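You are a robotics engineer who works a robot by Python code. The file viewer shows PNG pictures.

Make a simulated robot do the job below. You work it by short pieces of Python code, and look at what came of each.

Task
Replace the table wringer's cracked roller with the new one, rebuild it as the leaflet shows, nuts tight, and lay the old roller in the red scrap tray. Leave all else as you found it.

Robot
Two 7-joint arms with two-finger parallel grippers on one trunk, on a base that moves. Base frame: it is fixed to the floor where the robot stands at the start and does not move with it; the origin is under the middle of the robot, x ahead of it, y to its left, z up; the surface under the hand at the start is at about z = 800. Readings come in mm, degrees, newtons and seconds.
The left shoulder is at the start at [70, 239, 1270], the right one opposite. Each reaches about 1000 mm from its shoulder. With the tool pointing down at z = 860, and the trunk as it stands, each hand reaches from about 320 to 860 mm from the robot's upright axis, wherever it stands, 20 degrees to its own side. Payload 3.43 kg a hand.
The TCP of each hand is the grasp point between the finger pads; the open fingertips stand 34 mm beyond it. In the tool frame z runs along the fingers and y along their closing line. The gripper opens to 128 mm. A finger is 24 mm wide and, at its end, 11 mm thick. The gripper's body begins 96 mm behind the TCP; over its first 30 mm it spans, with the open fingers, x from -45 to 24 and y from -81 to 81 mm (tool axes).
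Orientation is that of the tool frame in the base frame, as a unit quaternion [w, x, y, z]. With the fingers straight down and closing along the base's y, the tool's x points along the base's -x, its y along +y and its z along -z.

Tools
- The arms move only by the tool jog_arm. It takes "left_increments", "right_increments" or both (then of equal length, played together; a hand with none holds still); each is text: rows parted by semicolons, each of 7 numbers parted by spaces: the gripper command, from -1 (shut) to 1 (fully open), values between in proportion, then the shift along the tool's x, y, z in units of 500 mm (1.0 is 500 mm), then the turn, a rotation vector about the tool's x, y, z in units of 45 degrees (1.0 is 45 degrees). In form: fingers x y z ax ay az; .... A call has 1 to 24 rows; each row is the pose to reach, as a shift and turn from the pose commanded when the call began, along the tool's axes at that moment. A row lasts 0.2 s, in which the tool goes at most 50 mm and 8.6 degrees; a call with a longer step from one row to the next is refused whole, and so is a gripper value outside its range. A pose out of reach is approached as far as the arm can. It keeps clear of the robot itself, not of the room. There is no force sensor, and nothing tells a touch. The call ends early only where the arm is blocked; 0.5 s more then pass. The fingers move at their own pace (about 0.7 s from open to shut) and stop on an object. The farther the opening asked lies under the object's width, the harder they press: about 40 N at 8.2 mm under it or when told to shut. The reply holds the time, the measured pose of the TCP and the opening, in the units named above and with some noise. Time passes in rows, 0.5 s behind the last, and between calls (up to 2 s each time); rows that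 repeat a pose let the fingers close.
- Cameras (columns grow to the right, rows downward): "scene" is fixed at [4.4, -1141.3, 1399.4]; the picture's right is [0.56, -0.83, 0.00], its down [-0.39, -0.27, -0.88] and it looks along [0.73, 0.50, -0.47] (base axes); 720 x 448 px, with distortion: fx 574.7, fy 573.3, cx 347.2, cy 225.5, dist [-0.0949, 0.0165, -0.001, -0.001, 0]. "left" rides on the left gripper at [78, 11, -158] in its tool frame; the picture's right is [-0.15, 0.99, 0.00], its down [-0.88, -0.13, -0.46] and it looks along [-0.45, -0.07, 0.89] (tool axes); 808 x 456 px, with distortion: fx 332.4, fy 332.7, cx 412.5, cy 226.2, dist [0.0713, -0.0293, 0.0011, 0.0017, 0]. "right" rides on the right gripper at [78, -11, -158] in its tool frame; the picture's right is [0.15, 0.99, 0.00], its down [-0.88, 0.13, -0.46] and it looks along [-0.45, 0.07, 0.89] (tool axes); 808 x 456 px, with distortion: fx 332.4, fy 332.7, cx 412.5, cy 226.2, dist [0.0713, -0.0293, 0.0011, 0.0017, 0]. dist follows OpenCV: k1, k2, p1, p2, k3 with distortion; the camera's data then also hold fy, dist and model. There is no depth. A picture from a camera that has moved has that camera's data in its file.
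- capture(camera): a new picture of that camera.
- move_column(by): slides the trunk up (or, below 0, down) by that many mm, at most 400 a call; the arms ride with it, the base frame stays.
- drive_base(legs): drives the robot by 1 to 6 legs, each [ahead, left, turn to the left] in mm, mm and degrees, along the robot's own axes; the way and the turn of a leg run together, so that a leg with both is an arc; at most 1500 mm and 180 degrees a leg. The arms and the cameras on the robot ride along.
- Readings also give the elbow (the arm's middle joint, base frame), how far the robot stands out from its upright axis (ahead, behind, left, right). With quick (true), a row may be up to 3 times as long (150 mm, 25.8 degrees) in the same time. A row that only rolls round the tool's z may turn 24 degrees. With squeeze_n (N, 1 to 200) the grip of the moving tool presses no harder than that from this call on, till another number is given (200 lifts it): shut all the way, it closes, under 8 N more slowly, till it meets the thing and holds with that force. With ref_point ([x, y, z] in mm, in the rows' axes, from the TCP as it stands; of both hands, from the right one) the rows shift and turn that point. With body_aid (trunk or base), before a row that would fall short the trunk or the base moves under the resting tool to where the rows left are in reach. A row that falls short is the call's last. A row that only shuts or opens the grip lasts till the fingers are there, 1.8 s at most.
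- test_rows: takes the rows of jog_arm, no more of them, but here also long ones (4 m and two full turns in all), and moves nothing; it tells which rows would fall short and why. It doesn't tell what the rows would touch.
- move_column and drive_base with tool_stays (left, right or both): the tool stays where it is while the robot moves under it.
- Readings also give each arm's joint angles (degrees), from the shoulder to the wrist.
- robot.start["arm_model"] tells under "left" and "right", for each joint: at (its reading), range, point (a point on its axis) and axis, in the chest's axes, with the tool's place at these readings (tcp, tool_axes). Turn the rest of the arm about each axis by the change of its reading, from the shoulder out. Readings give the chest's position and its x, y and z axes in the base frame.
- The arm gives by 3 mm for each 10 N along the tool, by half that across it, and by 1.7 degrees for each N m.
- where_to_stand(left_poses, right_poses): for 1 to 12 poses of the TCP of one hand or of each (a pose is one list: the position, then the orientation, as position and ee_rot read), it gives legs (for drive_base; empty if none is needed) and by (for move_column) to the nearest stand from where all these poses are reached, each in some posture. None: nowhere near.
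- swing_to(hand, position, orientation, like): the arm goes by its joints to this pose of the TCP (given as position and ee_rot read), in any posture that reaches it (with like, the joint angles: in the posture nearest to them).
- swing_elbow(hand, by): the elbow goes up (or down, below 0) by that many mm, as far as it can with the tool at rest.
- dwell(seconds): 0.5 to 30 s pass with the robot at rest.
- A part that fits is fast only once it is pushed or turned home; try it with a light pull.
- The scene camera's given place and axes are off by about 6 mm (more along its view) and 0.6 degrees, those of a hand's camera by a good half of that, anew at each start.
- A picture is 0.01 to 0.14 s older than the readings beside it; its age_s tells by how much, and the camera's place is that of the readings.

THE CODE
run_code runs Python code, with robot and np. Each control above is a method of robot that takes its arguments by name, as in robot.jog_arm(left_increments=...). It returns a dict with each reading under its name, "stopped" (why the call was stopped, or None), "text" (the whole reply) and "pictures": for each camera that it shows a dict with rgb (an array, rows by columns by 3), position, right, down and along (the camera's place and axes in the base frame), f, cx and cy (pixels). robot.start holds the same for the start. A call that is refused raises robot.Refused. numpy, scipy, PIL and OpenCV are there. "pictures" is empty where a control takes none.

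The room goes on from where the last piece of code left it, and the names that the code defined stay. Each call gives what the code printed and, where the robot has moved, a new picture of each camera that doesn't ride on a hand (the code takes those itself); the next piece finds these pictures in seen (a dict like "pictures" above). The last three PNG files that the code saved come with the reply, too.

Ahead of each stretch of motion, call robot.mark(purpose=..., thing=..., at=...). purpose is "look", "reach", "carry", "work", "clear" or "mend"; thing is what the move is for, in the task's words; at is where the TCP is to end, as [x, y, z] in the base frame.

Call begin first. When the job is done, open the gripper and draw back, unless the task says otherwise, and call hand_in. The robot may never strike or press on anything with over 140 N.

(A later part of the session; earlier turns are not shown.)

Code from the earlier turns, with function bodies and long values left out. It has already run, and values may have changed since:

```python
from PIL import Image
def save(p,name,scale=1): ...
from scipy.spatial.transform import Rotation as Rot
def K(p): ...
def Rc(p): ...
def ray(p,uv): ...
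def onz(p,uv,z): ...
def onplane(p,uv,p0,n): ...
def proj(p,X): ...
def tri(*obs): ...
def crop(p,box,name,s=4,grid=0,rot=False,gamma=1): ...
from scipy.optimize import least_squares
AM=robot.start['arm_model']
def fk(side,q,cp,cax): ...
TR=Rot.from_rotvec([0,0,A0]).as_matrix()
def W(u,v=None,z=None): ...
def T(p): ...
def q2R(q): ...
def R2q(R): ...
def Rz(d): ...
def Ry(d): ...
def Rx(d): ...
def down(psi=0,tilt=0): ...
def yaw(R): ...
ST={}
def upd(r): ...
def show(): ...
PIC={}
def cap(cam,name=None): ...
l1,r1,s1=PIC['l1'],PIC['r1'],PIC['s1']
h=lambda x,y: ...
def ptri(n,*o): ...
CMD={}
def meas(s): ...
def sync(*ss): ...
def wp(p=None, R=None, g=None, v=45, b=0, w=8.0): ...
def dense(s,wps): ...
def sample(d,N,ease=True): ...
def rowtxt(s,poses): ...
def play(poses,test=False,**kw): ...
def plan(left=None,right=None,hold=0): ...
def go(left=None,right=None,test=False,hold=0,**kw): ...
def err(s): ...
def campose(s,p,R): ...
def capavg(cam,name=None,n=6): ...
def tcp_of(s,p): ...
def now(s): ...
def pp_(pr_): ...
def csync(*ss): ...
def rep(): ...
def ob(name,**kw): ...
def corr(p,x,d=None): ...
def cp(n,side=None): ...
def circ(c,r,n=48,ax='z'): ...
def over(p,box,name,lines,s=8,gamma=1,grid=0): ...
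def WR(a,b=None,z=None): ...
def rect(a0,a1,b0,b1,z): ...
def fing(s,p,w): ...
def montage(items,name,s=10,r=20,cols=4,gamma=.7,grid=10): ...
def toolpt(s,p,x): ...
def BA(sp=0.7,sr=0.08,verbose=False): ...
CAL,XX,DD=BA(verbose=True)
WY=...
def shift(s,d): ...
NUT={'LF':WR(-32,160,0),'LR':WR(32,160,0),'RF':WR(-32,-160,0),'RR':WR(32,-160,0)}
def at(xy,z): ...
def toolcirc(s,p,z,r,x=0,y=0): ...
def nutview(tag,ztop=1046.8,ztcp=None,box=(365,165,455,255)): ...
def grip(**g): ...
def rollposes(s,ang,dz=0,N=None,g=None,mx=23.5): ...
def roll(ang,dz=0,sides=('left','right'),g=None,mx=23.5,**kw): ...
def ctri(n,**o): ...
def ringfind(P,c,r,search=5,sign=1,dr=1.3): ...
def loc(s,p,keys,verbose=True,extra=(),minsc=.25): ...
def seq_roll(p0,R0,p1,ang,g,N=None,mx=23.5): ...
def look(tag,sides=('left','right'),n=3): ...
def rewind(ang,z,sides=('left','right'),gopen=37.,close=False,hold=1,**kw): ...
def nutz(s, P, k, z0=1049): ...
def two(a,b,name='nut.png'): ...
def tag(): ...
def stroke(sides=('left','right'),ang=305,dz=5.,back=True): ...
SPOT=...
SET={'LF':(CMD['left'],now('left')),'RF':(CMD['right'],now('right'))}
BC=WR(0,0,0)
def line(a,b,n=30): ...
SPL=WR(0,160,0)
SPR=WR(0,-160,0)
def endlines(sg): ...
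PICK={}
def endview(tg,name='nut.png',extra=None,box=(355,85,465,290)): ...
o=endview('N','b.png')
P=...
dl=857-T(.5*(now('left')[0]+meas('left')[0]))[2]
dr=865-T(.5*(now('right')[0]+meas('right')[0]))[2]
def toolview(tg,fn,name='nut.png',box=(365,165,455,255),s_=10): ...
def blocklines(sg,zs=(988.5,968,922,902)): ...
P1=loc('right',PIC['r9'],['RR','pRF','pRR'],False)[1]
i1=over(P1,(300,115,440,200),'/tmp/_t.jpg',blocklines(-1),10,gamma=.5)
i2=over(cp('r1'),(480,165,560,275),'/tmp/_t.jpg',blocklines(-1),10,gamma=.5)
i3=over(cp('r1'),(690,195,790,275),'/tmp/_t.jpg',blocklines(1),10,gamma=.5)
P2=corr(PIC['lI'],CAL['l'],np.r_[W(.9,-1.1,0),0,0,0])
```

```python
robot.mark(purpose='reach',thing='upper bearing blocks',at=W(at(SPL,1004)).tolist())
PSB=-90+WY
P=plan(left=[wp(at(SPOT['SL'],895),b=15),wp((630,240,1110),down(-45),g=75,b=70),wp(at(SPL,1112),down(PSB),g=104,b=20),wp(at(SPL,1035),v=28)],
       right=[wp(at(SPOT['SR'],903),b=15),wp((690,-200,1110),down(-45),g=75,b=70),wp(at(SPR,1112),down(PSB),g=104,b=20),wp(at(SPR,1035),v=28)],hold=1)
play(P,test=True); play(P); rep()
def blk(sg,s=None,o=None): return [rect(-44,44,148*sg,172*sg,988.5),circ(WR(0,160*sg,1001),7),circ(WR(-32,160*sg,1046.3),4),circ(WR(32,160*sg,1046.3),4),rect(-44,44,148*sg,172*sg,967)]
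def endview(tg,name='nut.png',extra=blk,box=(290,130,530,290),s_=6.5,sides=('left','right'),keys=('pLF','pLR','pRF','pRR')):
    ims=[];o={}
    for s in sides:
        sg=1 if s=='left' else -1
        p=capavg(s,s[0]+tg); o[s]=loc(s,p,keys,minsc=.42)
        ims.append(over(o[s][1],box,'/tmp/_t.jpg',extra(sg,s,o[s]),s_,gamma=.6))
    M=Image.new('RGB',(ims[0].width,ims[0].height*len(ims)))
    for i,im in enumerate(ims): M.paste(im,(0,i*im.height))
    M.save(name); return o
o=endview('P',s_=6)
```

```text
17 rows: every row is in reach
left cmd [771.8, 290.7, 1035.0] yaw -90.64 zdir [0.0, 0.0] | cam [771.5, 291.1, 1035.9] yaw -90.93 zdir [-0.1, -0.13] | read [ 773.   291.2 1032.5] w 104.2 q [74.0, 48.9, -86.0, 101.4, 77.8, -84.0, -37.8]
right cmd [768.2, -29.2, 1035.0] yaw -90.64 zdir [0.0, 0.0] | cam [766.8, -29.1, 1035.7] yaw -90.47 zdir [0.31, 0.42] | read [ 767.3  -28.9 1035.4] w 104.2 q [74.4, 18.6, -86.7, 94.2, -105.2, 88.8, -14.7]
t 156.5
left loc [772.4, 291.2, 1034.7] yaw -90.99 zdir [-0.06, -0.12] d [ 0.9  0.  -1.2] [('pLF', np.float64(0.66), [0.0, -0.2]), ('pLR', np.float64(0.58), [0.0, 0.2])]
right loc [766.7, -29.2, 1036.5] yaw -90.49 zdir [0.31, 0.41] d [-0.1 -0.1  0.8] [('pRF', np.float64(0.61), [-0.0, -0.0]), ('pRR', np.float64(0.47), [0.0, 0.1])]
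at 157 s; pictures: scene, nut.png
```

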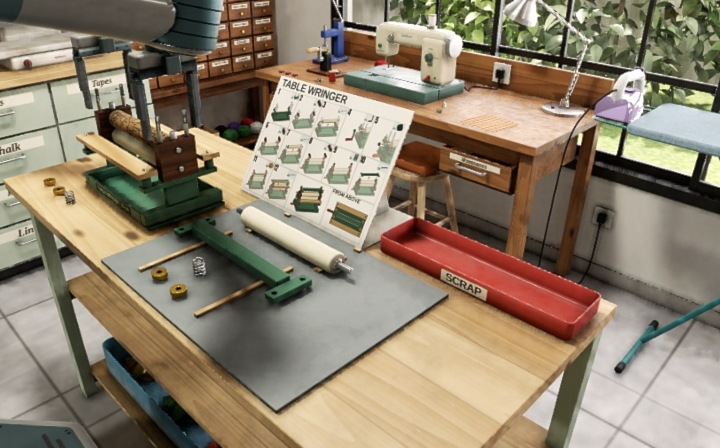

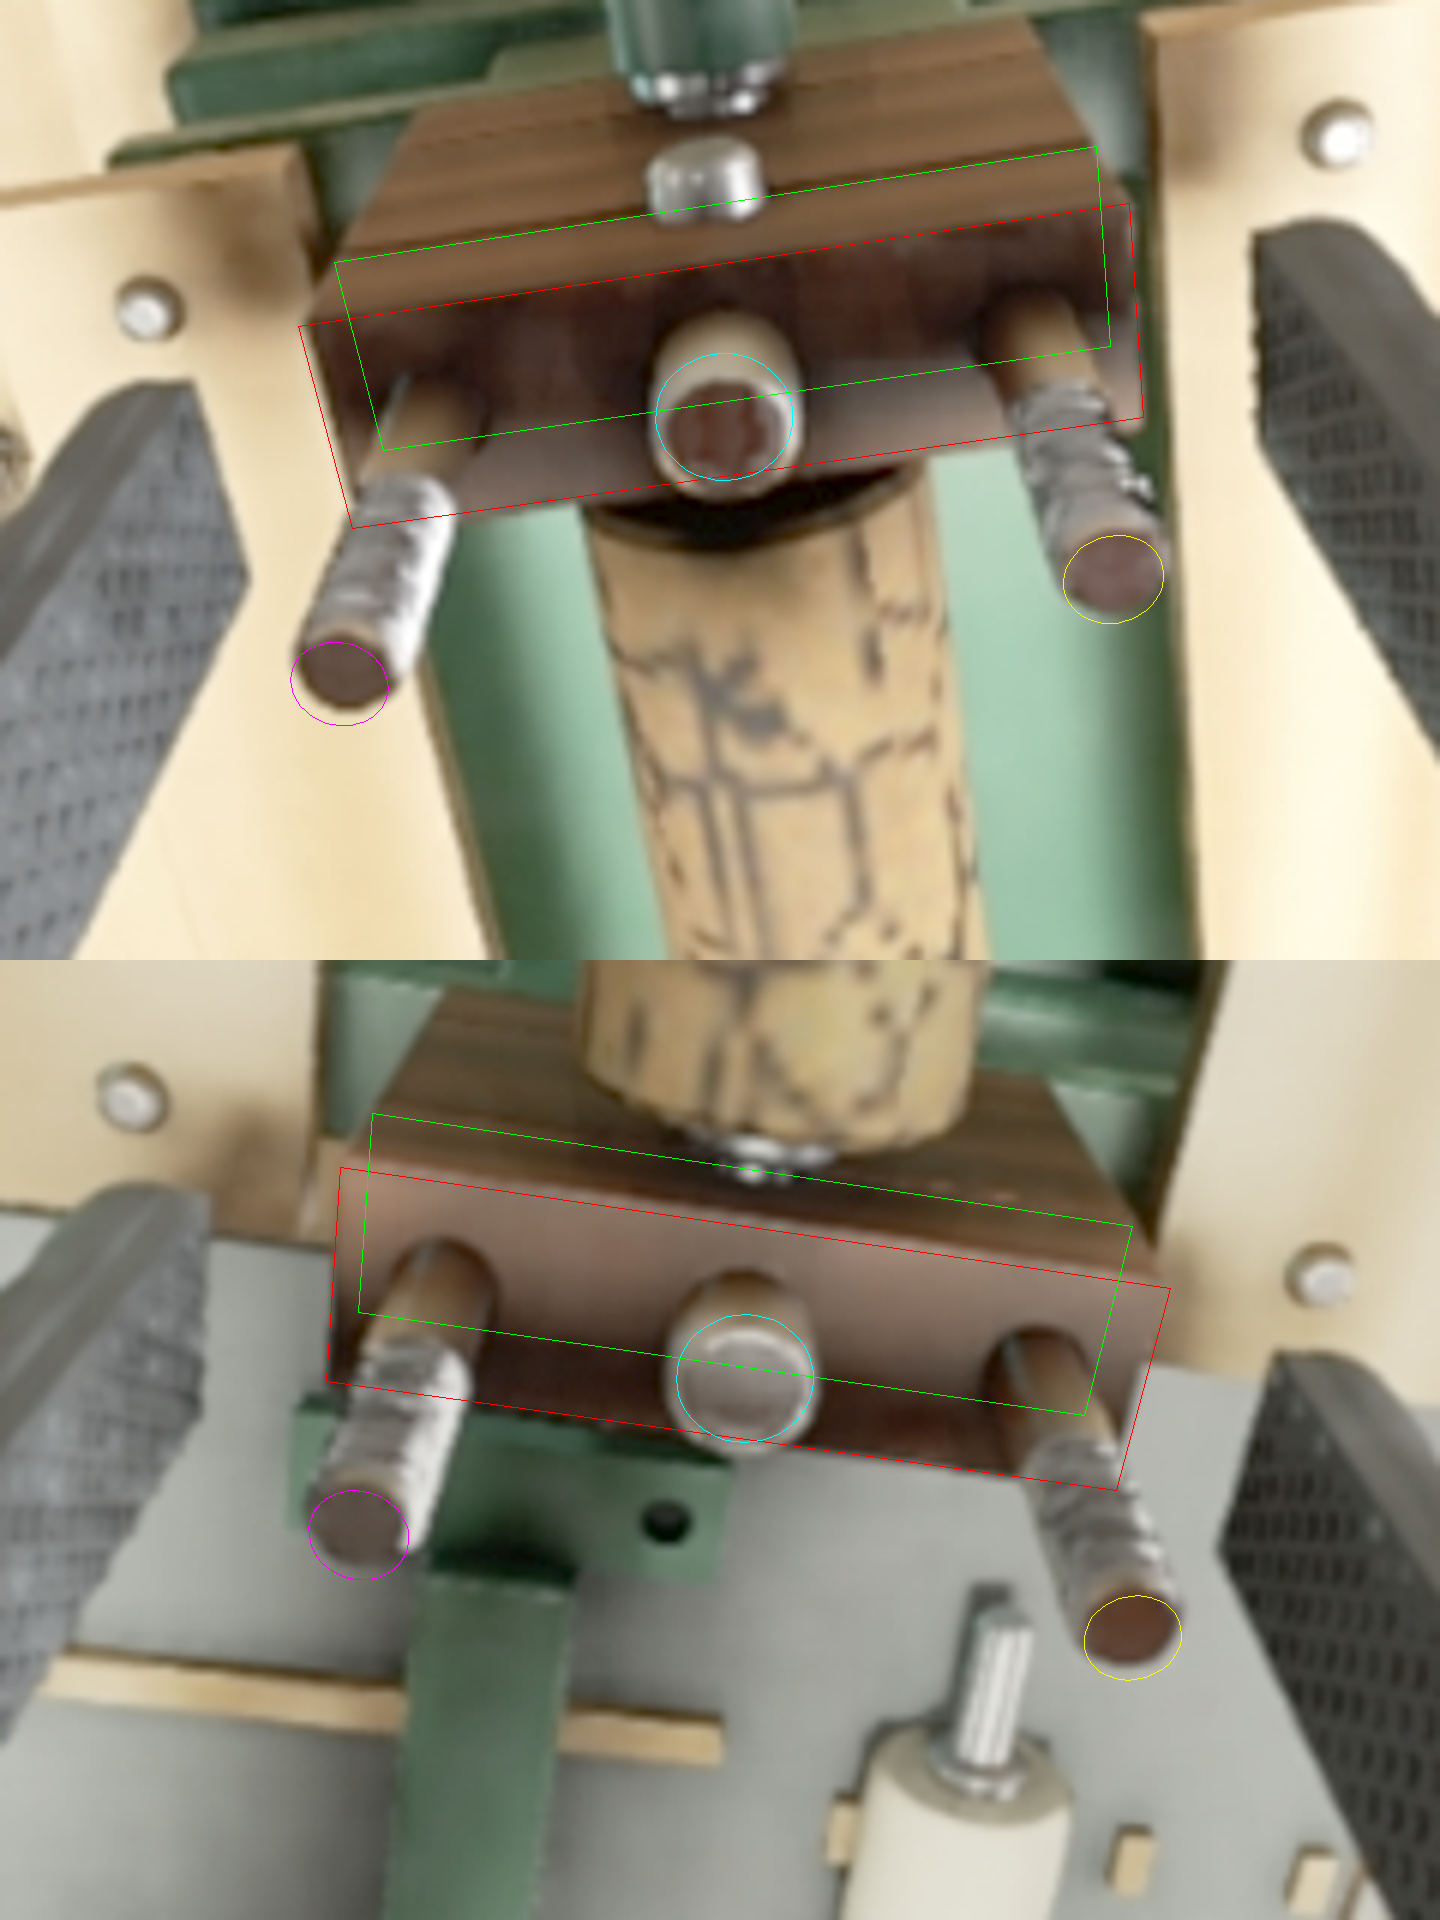

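```python
def tiltfix(R,zu,zv): # lean the tool's z by -zu, -zv degrees (table axes)
    return Rot.from_rotvec(np.radians(W(-zv,zu,0))).as_matrix()@R
BL={'left':(at(SPL+[-.5,-.4,0],1004.7),down(PSB+.3)),'right':(at(SPR+[1.2,0,0],1003.7),tiltfix(down(PSB-.1),.25,.35))}
print(pp_((W(BL['right'][0]),BL['right'][1])))
go(left=[wp(*BL['left'],g=100,v=14)],right=[wp(*BL['right'],g=100,v=14)],hold=1)
grip(left=0,right=0); rep()
o=endview('Q','a.png',box=(280,130,540,330),s_=4.5); PICK['block']={s:(CMD[s],o[s][0]) for s in o}
robot.mark(purpose='carry',thing='upper bearing blocks',at=W(640,440,837).tolist())
go(left=[wp(BL['left'][0]+[0,0,12],v=6),wp(BL['left'][0]+[0,0,90],v=16)],right=[wp(BL['right'][0]+[0,0,12],v=6),wp(BL['right'][0]+[0,0,90],v=16)]); rep()
o=endview('R','b.png',box=(280,110,540,290),s_=5); PICK['blockup']={s:(CMD[s],o[s][0]) for s in o}
crop(cap('scene'),(70,50,240,170),'c.png',8)
```

```text
[769.4, -29.2, 1003.7] yaw -90.74 zdir [-0.25, -0.35]
left cmd [771.3, 290.3, 1004.7] yaw -90.34 zdir [0.0, 0.0] | cam [771.6, 290.4, 1004.1] yaw -90.40 zdir [-0.09, -0.11] | read [ 772.7  290.2 1002.7] w 87.1 q [71.2, 48.2, -86.6, 99.8, 75.7, -81.6, -37.8]
right cmd [769.4, -29.2, 1003.7] yaw -90.74 zdir [-0.25, -0.35] | cam [769.5, -28.2, 1004.4] yaw -90.91 zdir [-0.32, -0.09] | read [ 769.8  -29.1 1004. ] w 86.9 q [72.3, 17.8, -88.1, 91.2, -106.9, 87.1, -15.8]
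t 159.2
left loc [771.4, 290.2, 1004.1] yaw -90.49 zdir [-0.06, -0.11] d [-0.2 -0.2  0.1] [('pLF', np.float64(0.58), [-0.0, -0.2]), ('pLR', np.float64(0.58), [0.0, 0.2])]
right loc [768.9, -29.7, 1005.1] yaw -90.97 zdir [-0.31, -0.1] d [-0.5 -1.4  0.7] [('pRF', np.float64(0.57), [0.0, -0.1]), ('pRR', np.float64(0.47), [-0.0, 0.2])]
left cmd [771.3, 290.3, 1094.7] yaw -90.34 zdir [0.0, 0.0] | cam [771.9, 290.1, 1095.0] yaw -90.26 zdir [-0.28, -0.15] | read [ 773.3  289.2 1092.5] w 87.1 q [77.8, 49.7, -82.6, 103.6, 82.0, -89.9, -36.7]
right cmd [769.4, -29.2, 1093.7] yaw -90.74 zdir [-0.25, -0.35] | cam [769.1, -28.4, 1093.3] yaw -91.01 zdir [-0.35, -0.13] | read [ 769.9  -28.3 1094.4] w 86.9 q [78.8, 18.4, -84.2, 95.3, -100.3, 93.4, -13.4]
t 161.3
left loc [772.3, 290.2, 1094.5] yaw -90.33 zdir [-0.25, -0.15] d [ 0.4  0.1 -0.4] [('pLF', np.float64(0.65), [-0.0, -0.3]), ('pLR', np.float64(0.56), [0.0, 0.3])]
right loc [768.7, -29.1, 1093.4] yaw -90.98 zdir [-0.36, -0.14] d [-0.4 -0.7  0. ] [('pRF', np.float64(0.6), [-0.0, 0.1]), ('pRR', np.float64(0.48), [0.0, -0.1])]
at 161 s; pictures: scene, a.png, b.png, c.png
```

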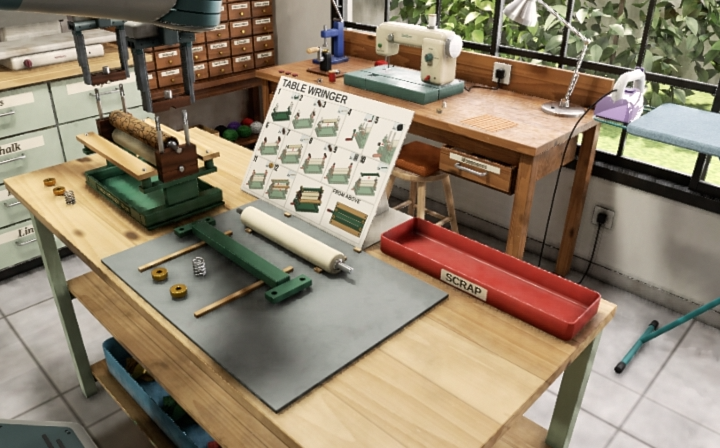

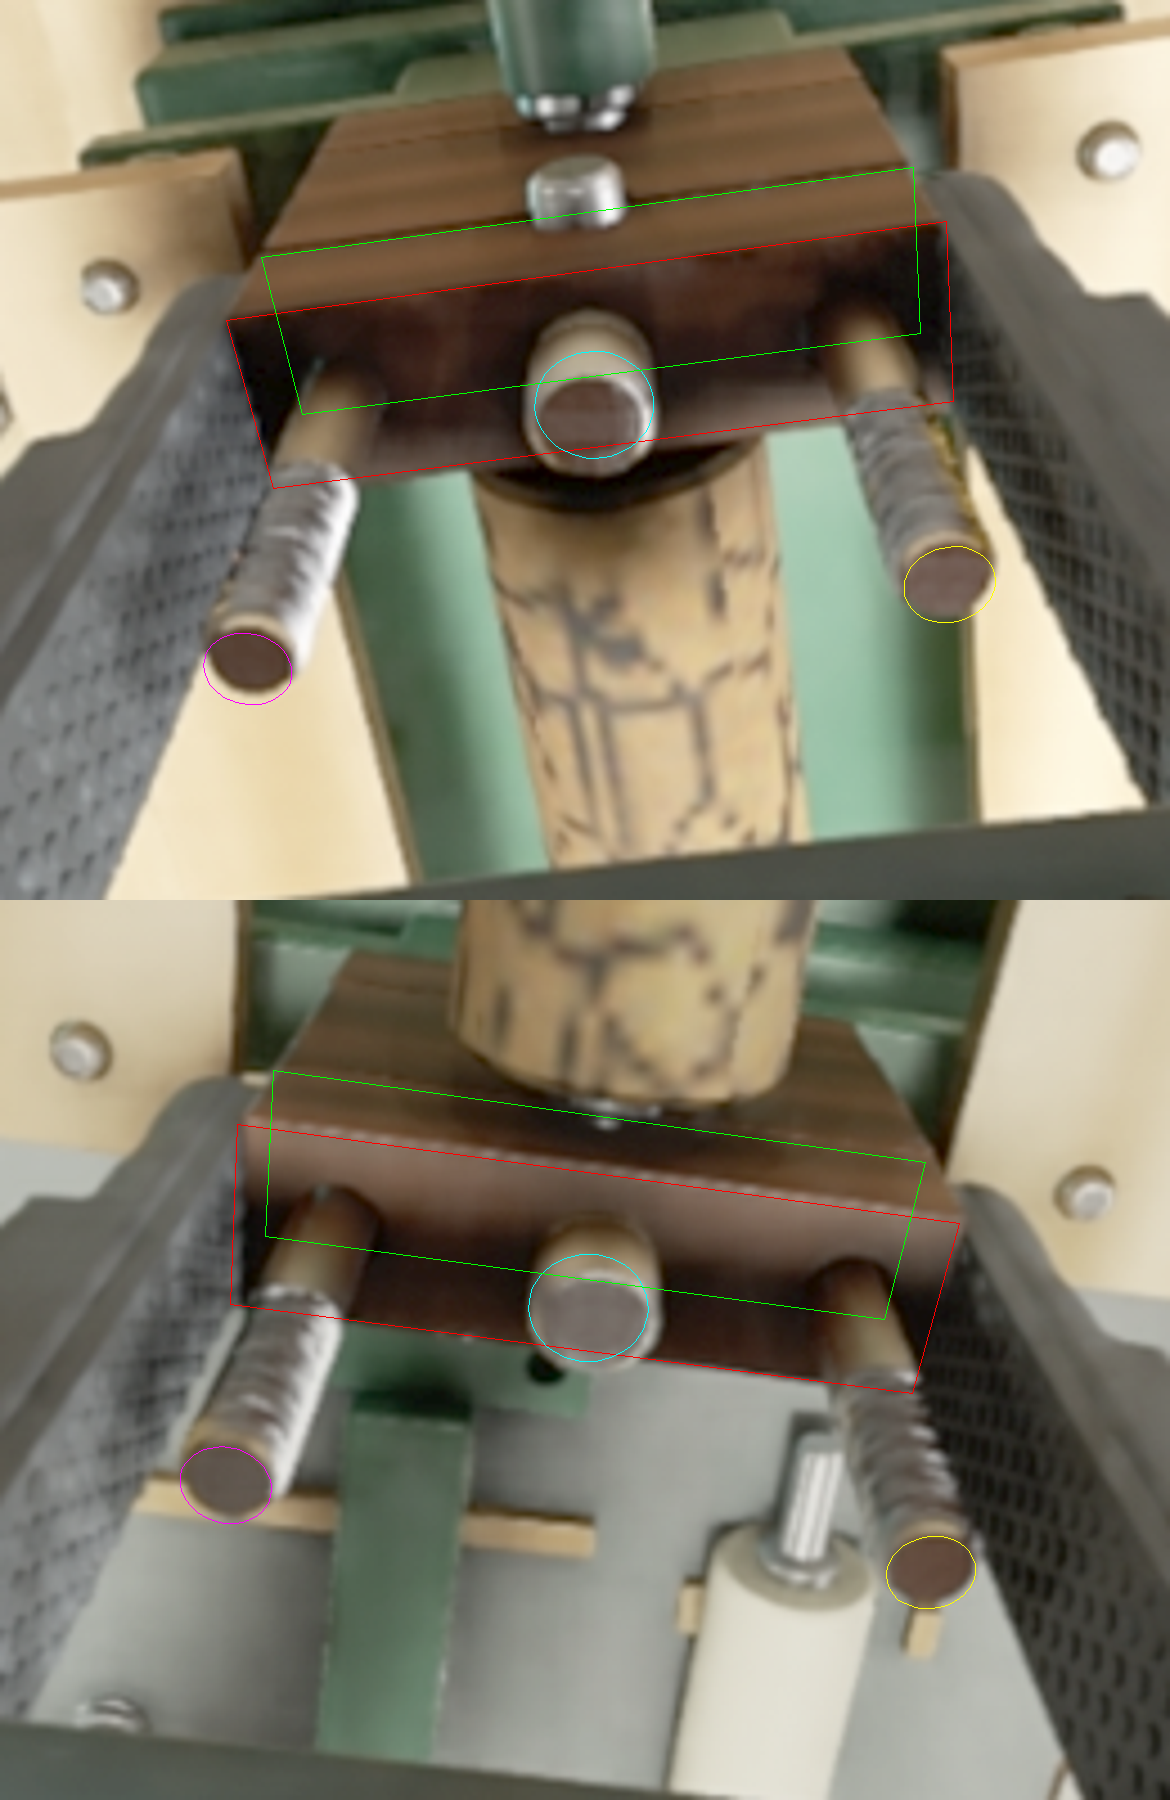

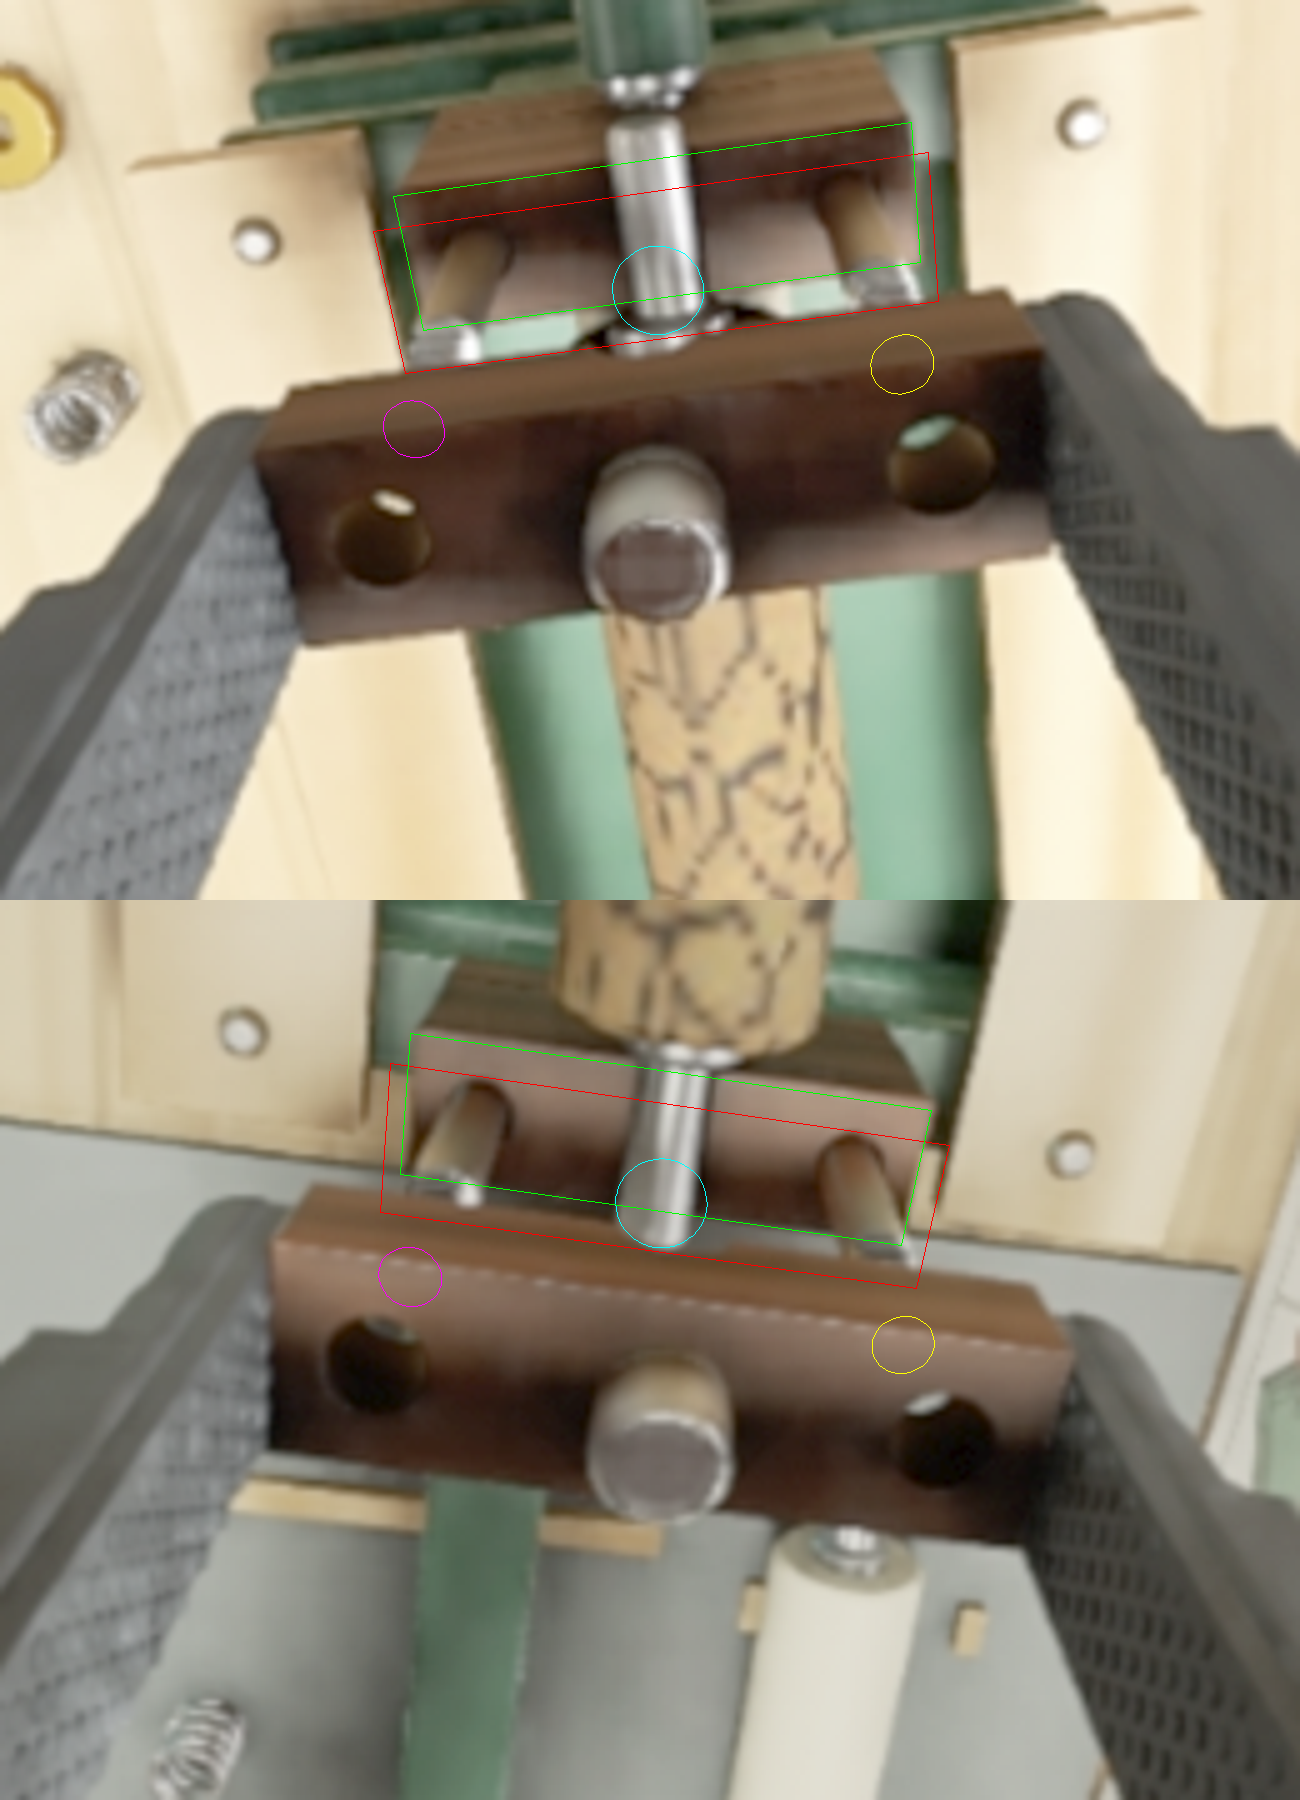

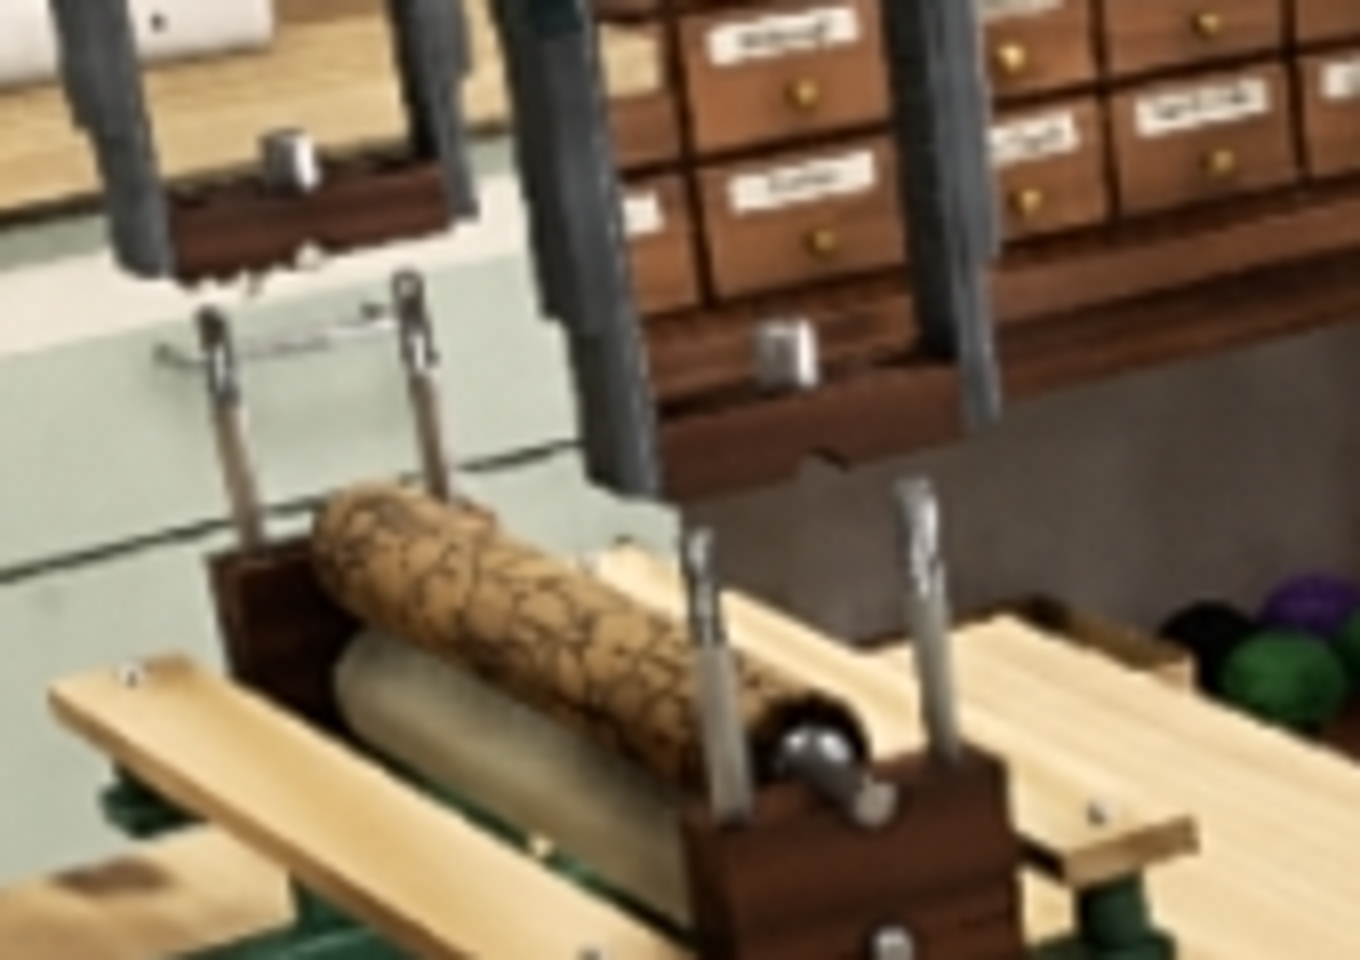

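```python
SPOT['BL']=np.array([635,438,800.]); SPOT['BR']=np.array([610,-145,807.5])
P=plan(left=[wp((645,430,1098),b=70),wp(at(SPOT['BL'],890),b=20),wp(at(SPOT['BL'],849),v=25)],
       right=[wp((612,-143,1098),b=70),wp(at(SPOT['BR'],895),b=20),wp(at(SPOT['BR'],857.5),v=25)])
play(P,test=True); play(P); rep()
def est(s): return T(.5*(now(s)[0]+meas(s)[0]+np.array([0,0,1.3 if s=='left' else .5])))
dl=849-est('left')[2]; dr=857.5-est('right')[2]; print(dl,dr)
go(left=[wp(at(SPOT['BL'],837.1-1+min(dl,2)),v=5)],right=[wp(at(SPOT['BR'],845.6-1+min(dr,2)),v=5)],hold=1); rep()
robot.mark(purpose='clear',thing='upper bearing blocks',at=W(at(SPOT['BL'],900)).tolist())
grip(left=102,right=102); rep()
SET.update({'BL':(CMD['left'],now('left')),'BR':(CMD['right'],now('right'))})
def toolrect(s,p,z,hx,hy,x=0,y=0):
    t,R=tcp_of(s,p); return T(t+np.array([(x-hx,y-hy,z),(x+hx,y-hy,z),(x+hx,y+hy,z),(x-hx,y+hy,z),(x-hx,y-hy,z)])@R.T)
blktool=lambda s,p,z=16:[toolrect(s,p,z,12,44),toolcirc(s,p,z,5.5,0,32),toolcirc(s,p,z,5.5,0,-32),toolcirc(s,p,z-14.5,6.5)]
toolview('S',blktool,box=(310,150,515,260),s_=4.5)
```

```text
11 rows: every row is in reach
left cmd [635.0, 438.0, 849.0] yaw -90.34 zdir [0.0, 0.0] | cam [635.1, 437.6, 849.0] yaw -90.38 zdir [-0.03, -0.13] | read [637.7 438.3 847.6] w 87.1 q [53.4, 65.4, -93.1, 102.1, 64.6, -58.4, -45.7]
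right cmd [610.0, -145.0, 857.5] yaw -90.74 zdir [-0.25, -0.35] | cam [609.7, -147.1, 856.8] yaw -90.86 zdir [-0.08, -0.12] | read [ 609.5 -146.9  857. ] w 86.9 q [55.4, 35.6, -96.9, 112.8, -127.4, 77.7, -6.3]
t 164.0
0.05597655611200025 0.3723759140543734
left cmd [635.0, 438.0, 836.2] yaw -90.34 zdir [0.0, 0.0] | cam [635.6, 437.3, 838.0] yaw -90.33 zdir [-0.11, -0.05] | read [637.2 437.5 836.1] w 87.1 q [52.6, 64.5, -93.2, 100.5, 64.4, -57.6, -46.1]
right cmd [610.0, -145.0, 845.0] yaw -90.74 zdir [-0.25, -0.35] | cam [610.9, -144.7, 845.9] yaw -90.90 zdir [-0.26, 0.03] | read [ 610.  -144.7  844.7] w 86.9 q [54.6, 35.0, -97.1, 111.0, -127.9, 76.7, -7.0]
t 165.1
left cmd [635.0, 438.0, 836.2] yaw -90.34 zdir [0.0, 0.0] | cam [635.8, 437.4, 835.4] yaw -90.35 zdir [-0.26, -0.12] | read [637.6 437.9 834.1] w 101.6 q [52.5, 64.3, -93.2, 100.3, 64.4, -57.4, -46.1]
right cmd [610.0, -145.0, 845.0] yaw -90.74 zdir [-0.25, -0.35] | cam [609.7, -144.5, 843.8] yaw -90.97 zdir [-0.37, -0.1] | read [ 611.2 -144.4  844.4] w 101.7 q [54.5, 34.9, -97.2, 110.8, -127.9, 76.6, -7.0]
t 165.7
at 166 s; pictures: scene, nut.png
```

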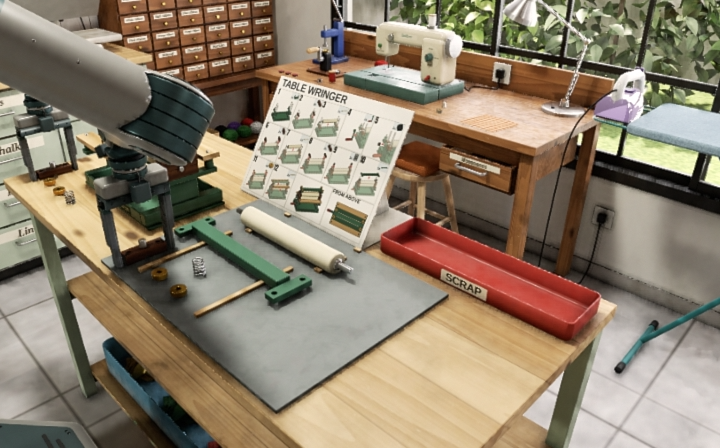

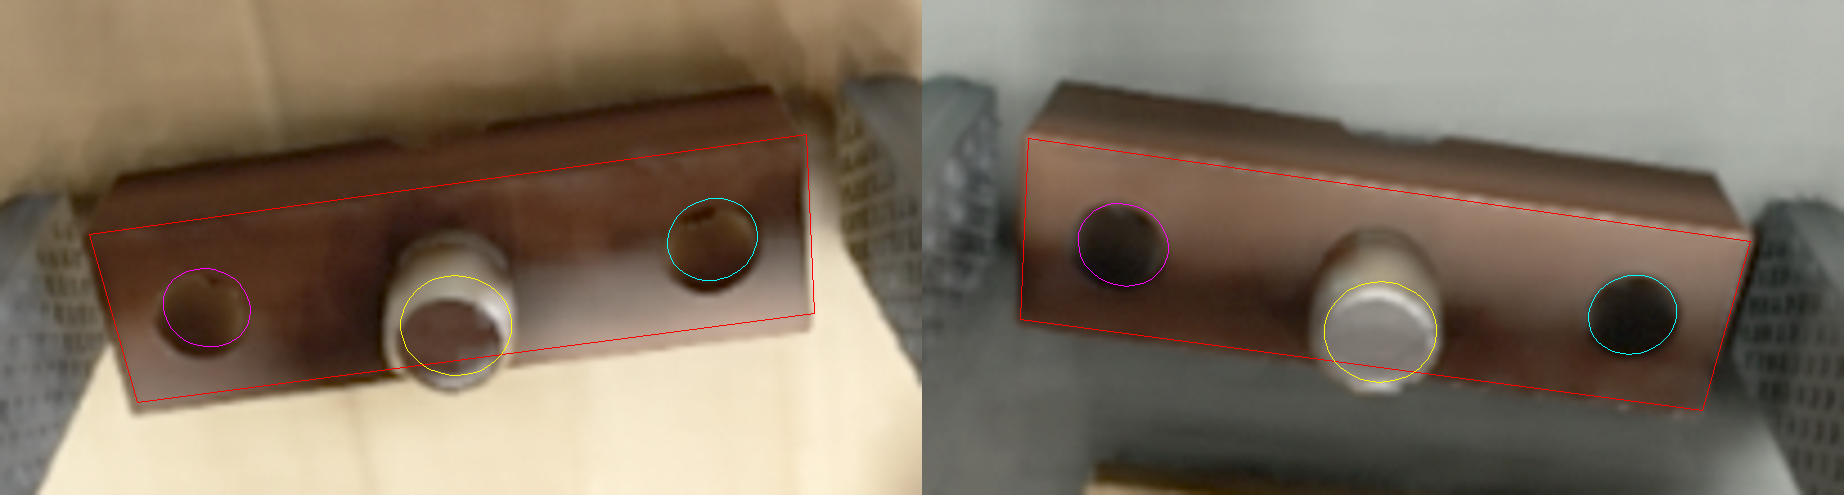

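```python
# calibrate the scene camera on known points
sp=[(at(NUT['LF'],1046.8),(95.6,88.0)),(at(NUT['LR'],1046.8),(120,82.6)),(at(NUT['RF'],1046.8),(156,115)),(at(NUT['RR'],1046.8),(183.3,108.5)),(XX['pRF'],(143.2,168.8)),(XX['pRR'],(206.6,150.8)),(XX['pLF'],(85.8,133.6)),
    ((574.7,-192.2,815.5),(139.5,268.6)),((788,-189.4,815.3),(231,231.5)),((576.4,-393.3,815),(195.3,314)),((539.2,-94.3,807),(101.2,260.4))]
def f(d): Q=corr(s1,np.zeros(6),d); return np.r_[np.concatenate([proj(Q,W(np.array(X,float)))-uv for X,uv in sp])/.5,d[:3]/6,d[3:]/.6]
r=least_squares(f,np.zeros(6)); SD=r.x; print(SD,r.fun[:-6]*.5)
def sc(p=None): return corr(cap('scene') if p is None else p,np.zeros(6),SD)
S=sc(s1)
for z in(835,845,855): print(z,[T(onz(S,np.array(uv)/2.5-.3,z)) for uv in((950,592),(1038,543),(1507,738),(1432,815))],T(onz(cp('r1'),h(78,462),z)))
print([T(onz(S,np.array(uv)/2.5-.3,800)) for uv in((953,628),(1425,853))])
ctri('shaftL',r1=h(861,432),r4=h(1031,112),rL=h(622,359),r7=h(1092,183),l1=h(354,277))
ctri('shaftR',r4=h(1597,191),r0=h(193,503),r7=h(1575,440))
```

```text
[-1.7 -2.8  2.  -0.1  0.   0.5] [-0.3 -0.4 -0.2  0.1 -0.  -0.1 -0.  -0.1  0.6  0.7  0.6  0.2  0.1  0.7 -0.5 -0.1 -0.2 -0.8  0.2  0.5 -0.3 -0.7]
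835 [array([ 969.3, -451.2,  835. ]), array([1086.7, -445.9,  835. ]), array([1092.4, -863.4,  835. ]), array([ 974.4, -865.4,  835. ])] [ 972.3 -868.8  835. ]
845 [array([ 955.9, -463.1,  845. ]), array([1071.3, -457.8,  845. ]), array([1076.9, -868. ,  845. ]), array([ 961. , -869.9,  845. ])] [ 965.4 -857.5  845. ]
855 [array([ 942.6, -475. ,  855. ]), array([1056. , -469.8,  855. ]), array([1061.4, -872.6,  855. ]), array([ 947.6, -874.5,  855. ])] [ 958.5 -846.2  855. ]
[array([ 973.2, -452.3,  800. ]), array([ 980.4, -864.9,  800. ])]
shaftL [ 841.3 -142.7  826.1] wr [  74.3 -272.7  826.1] [1.1 1.2 1.3 2.2 2.2]
shaftR [ 845.2 -494.3  836. ] wr [  82.2 -624.1  836. ] [0.6 1.4 0.8]
at 166 s; pictures: none, as the robot has not moved
```

```python
print('legs',T(onz(cp('r0'),h(383,42),0)),T(onz(cp('r0'),h(1098,300),0)),T(onz(S,np.array((215,990))/2.5,0)))
for z in(150,200,250,300,350,400,450): print(z,T(onz(cp('r0'),h(322,55),z)),T(onz(cp('r0'),h(1115,345),z)),T(onz(S,np.array((172,712))/2.5,z)),T(onz(S,np.array((228,915))/2.5,z)))
for z in(0,100,200,300): print('basefront',z,T(onz(cp('rA'),h(600,130),z)),T(onz(cp('r1'),h(985,50),z)))
pose=lambda p,R:[*W(np.array(p,float)).tolist(),*R2q(R)]
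for tl in(0,10,15,20,25):
    r=robot.where_to_stand(right_poses=[pose((1025,-657,847),down(-89.3,tl))],left_poses=[pose((843,-318,850),down(-89.3))]); print(tl,r['text'])
```

```text
legs [ 587.1 -834.5   -0. ] [567.9 463.3   0. ] [561.8 482.7   0. ]
150 [ 615.5 -832.7  150. ] [612.3 460.7 150. ] [722.9 949.6 150. ] [592.9 429.9 150. ]
200 [ 607.6 -801.9  200. ] [604.6 434.4 200. ] [702.6 866.8 200. ] [577.8 367.8 200. ]
250 [ 599.7 -771.1  250. ] [596.8 408.  250. ] [682.3 783.9 250. ] [562.7 305.7 250. ]
300 [ 591.8 -740.3  300. ] [589.1 381.6 300. ] [662.  701.1 300. ] [547.6 243.7 300. ]
350 [ 584.  -709.6  350. ] [581.4 355.2 350. ] [641.7 618.2 350. ] [532.5 181.6 350. ]
400 [ 576.1 -678.8  400. ] [573.6 328.9 400. ] [621.4 535.4 400. ] [517.4 119.5 400. ]
450 [ 568.2 -648.   450. ] [565.9 302.5 450. ] [601.1 452.6 450. ] [502.3  57.4 450. ]
basefront 0 [ 290.7 -233.9    0. ] [440.8  52.4   0. ]
basefront 100 [ 319.4 -226.9  100. ] [450.3  33.3 100. ]
basefront 200 [ 348.1 -219.9  200. ] [459.9  14.1 200. ]
basefront 300 [ 376.8 -212.9  300. ] [469.5  -5.  300. ]
0 legs: [[75.0, -375.0, 0.0], [0.0, 0.0, 15.0]]
by: -300.0
10 legs: [[75.0, -375.0, 0.0], [0.0, 0.0, 15.0]]
by: -300.0
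15 legs: [[75.0, -450.0, 0.0], [0.0, 0.0, 15.0]]
by: -200.0
20 legs: [[75.0, -450.0, 0.0], [0.0, 0.0, 15.0]]
by: -200.0
25 legs: [[75.0, -300.0, 0.0]]
by: -300.0
at 166 s; pictures: scene
```

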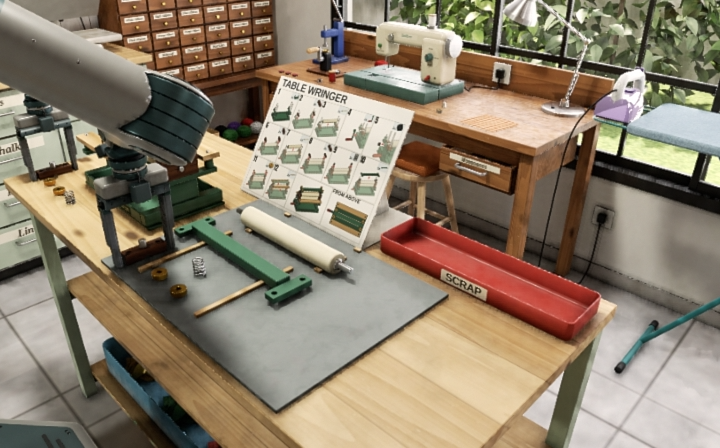

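```python
print('base',T([*ST['robot x, y, heading'][:2],0]),ST['robot x, y, heading'],ST['chest position'])
def ik(s,p,R,base,zc,q0=None):
    cpos=W(base[0]+2,base[1],zc); cax=(TR@Rz(-.5)).T; q0=np.array(ST[s+'_joint angles'] if q0 is None else q0); rg=np.array(AM[s]['range'])
    def f(q):
        t,Rr,_=fk(s,q,cpos,cax); return np.r_[t-W(np.array(p,float)),np.degrees(Rot.from_matrix(Rr@R.T).as_rotvec())*4,(q-q0)*.01]
    r=least_squares(f,np.clip(q0,rg[:,0]+2.1,rg[:,1]-2.1),bounds=(rg[:,0]+2,rg[:,1]-2)); return np.round(r.x),round(float(np.linalg.norm(r.fun[:6])),1)
for b in((177,-420),(215,-420),(230,-420),(230,-360)):
  for zc in(1393,1300):
    print(b,zc,[(tl,ik('right',(1025,-657,850),down(-89.3,tl),b,zc)[0][3],ik('right',(1025,-657,850),down(-89.3,tl),b,zc)[1]) for tl in(0,10,15,20,25)],ik('left',(843,-318,850),down(-89.3),b,zc))
```

```text
base [176.9  -1.1   0. ] [173.6, -33.9, -11.2] [174.4, -31.5, 1397.3]
(177, -420) 1393 [(0, np.float64(10.0), 54.5), (10, np.float64(10.0), 28.7), (15, np.float64(10.0), 16.3), (20, np.float64(10.0), 4.3), (25, np.float64(27.0), 0.0)] (array([ 63.,  17., -90.,  64.,  70., -72., -38.]), 0.0)
(177, -420) 1300 [(0, np.float64(10.0), 32.0), (10, np.float64(10.0), 4.6), (15, np.float64(30.0), 0.0), (20, np.float64(41.0), 0.0), (25, np.float64(49.0), 0.0)] (array([ 70.,  21., -89.,  75.,  73., -79., -33.]), 0.0)
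(215, -420) 1393 [(0, np.float64(10.0), 28.4), (10, np.float64(10.0), 2.0), (15, np.float64(32.0), 0.0), (20, np.float64(42.0), 0.0), (25, np.float64(49.0), 0.0)] (array([ 62.,  20., -91.,  74.,  67., -73., -31.]), 0.0)
(215, -420) 1300 [(0, np.float64(10.0), 5.8), (10, np.float64(42.0), 0.0), (15, np.float64(51.0), 0.0), (20, np.float64(58.0), 0.0), (25, np.float64(63.0), 0.0)] (array([ 69.,  24., -90.,  84.,  71., -80., -27.]), 0.0)
(230, -420) 1393 [(0, np.float64(10.0), 18.3), (10, np.float64(30.0), 0.0), (15, np.float64(41.0), 0.0), (20, np.float64(48.0), 0.0), (25, np.float64(54.0), 0.0)] (array([ 61.,  22., -91.,  77.,  66., -73., -29.]), 0.0)
(230, -420) 1300 [(0, np.float64(25.0), 0.0), (10, np.float64(49.0), 0.0), (15, np.float64(57.0), 0.0), (20, np.float64(63.0), 0.0), (25, np.float64(68.0), 0.0)] (array([ 68.,  25., -90.,  87.,  71., -80., -25.]), 0.0)
(230, -360) 1393 [(0, np.float64(10.0), 19.8), (10, np.float64(28.0), 0.0), (15, np.float64(40.0), 0.0), (20, np.float64(47.0), 0.0), (25, np.float64(53.0), 0.0)] (array([ 61.,  15., -92.,  73.,  65., -74., -27.]), 0.0)
(230, -360) 1300 [(0, np.float64(22.0), 0.0), (10, np.float64(48.0), 0.0), (15, np.float64(56.0), 0.0), (20, np.float64(62.0), 0.0), (25, np.float64(67.0), 0.0)] (array([ 68.,  18., -90.,  83.,  70., -81., -22.]), 0.0)
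at 166 s; pictures: none, as the robot has not moved
```

```python
robot.mark(purpose='reach',thing='cracked roller',at=W(at(BC,991)).tolist())
RG=(at(BC+[1.2,0,0],990.5),tiltfix(down(PSB+.1),.15,.2))
P=plan(right=[wp(at(SPOT['BR'],890),b=15),wp((640,-100,1105),g=85,b=70),wp(at(RG[0],1105),RG[1],g=64,b=50),wp(at(RG[0],1020),v=35),wp(RG[0],v=15)],
       left=[wp(at(SPOT['BL'],885),b=15),wp((660,420,1110),g=80,b=70),wp((765,372,1125),down(-90),g=64)],hold=1)
play(P,test=True); play(P); rep()
p=capavg('right','rT'); P=corr(p,CAL['r'])
over(P,(300,0,540,330),'a.png',[WR(line((-22,-140,967),(-22,140,967))),WR(line((22,-140,967),(22,140,967)))],4)
save(capavg('left','lT'),'l.png',2)
```

```text
18 rows: every row is in reach
left cmd [765.0, 372.0, 1125.0] yaw -90.00 zdir [0.0, 0.0] | cam [765.0, 372.4, 1124.8] yaw -90.22 zdir [-0.29, -0.11] | read [ 766.2  373.5 1123.4] w 63.7 q [80.0, 58.0, -81.8, 102.5, 84.8, -90.8, -45.8]
right cmd [771.2, 130.7, 990.5] yaw -90.54 zdir [-0.15, -0.2] | cam [771.1, 130.1, 989.2] yaw -90.85 zdir [-0.0, -0.01] | read [772.1 131.5 988.9] w 64.7 q [71.7, -3.4, -89.7, 70.7, -108.0, 85.2, -14.8]
t 170.2
at 170 s; pictures: scene, a.png, l.png
```

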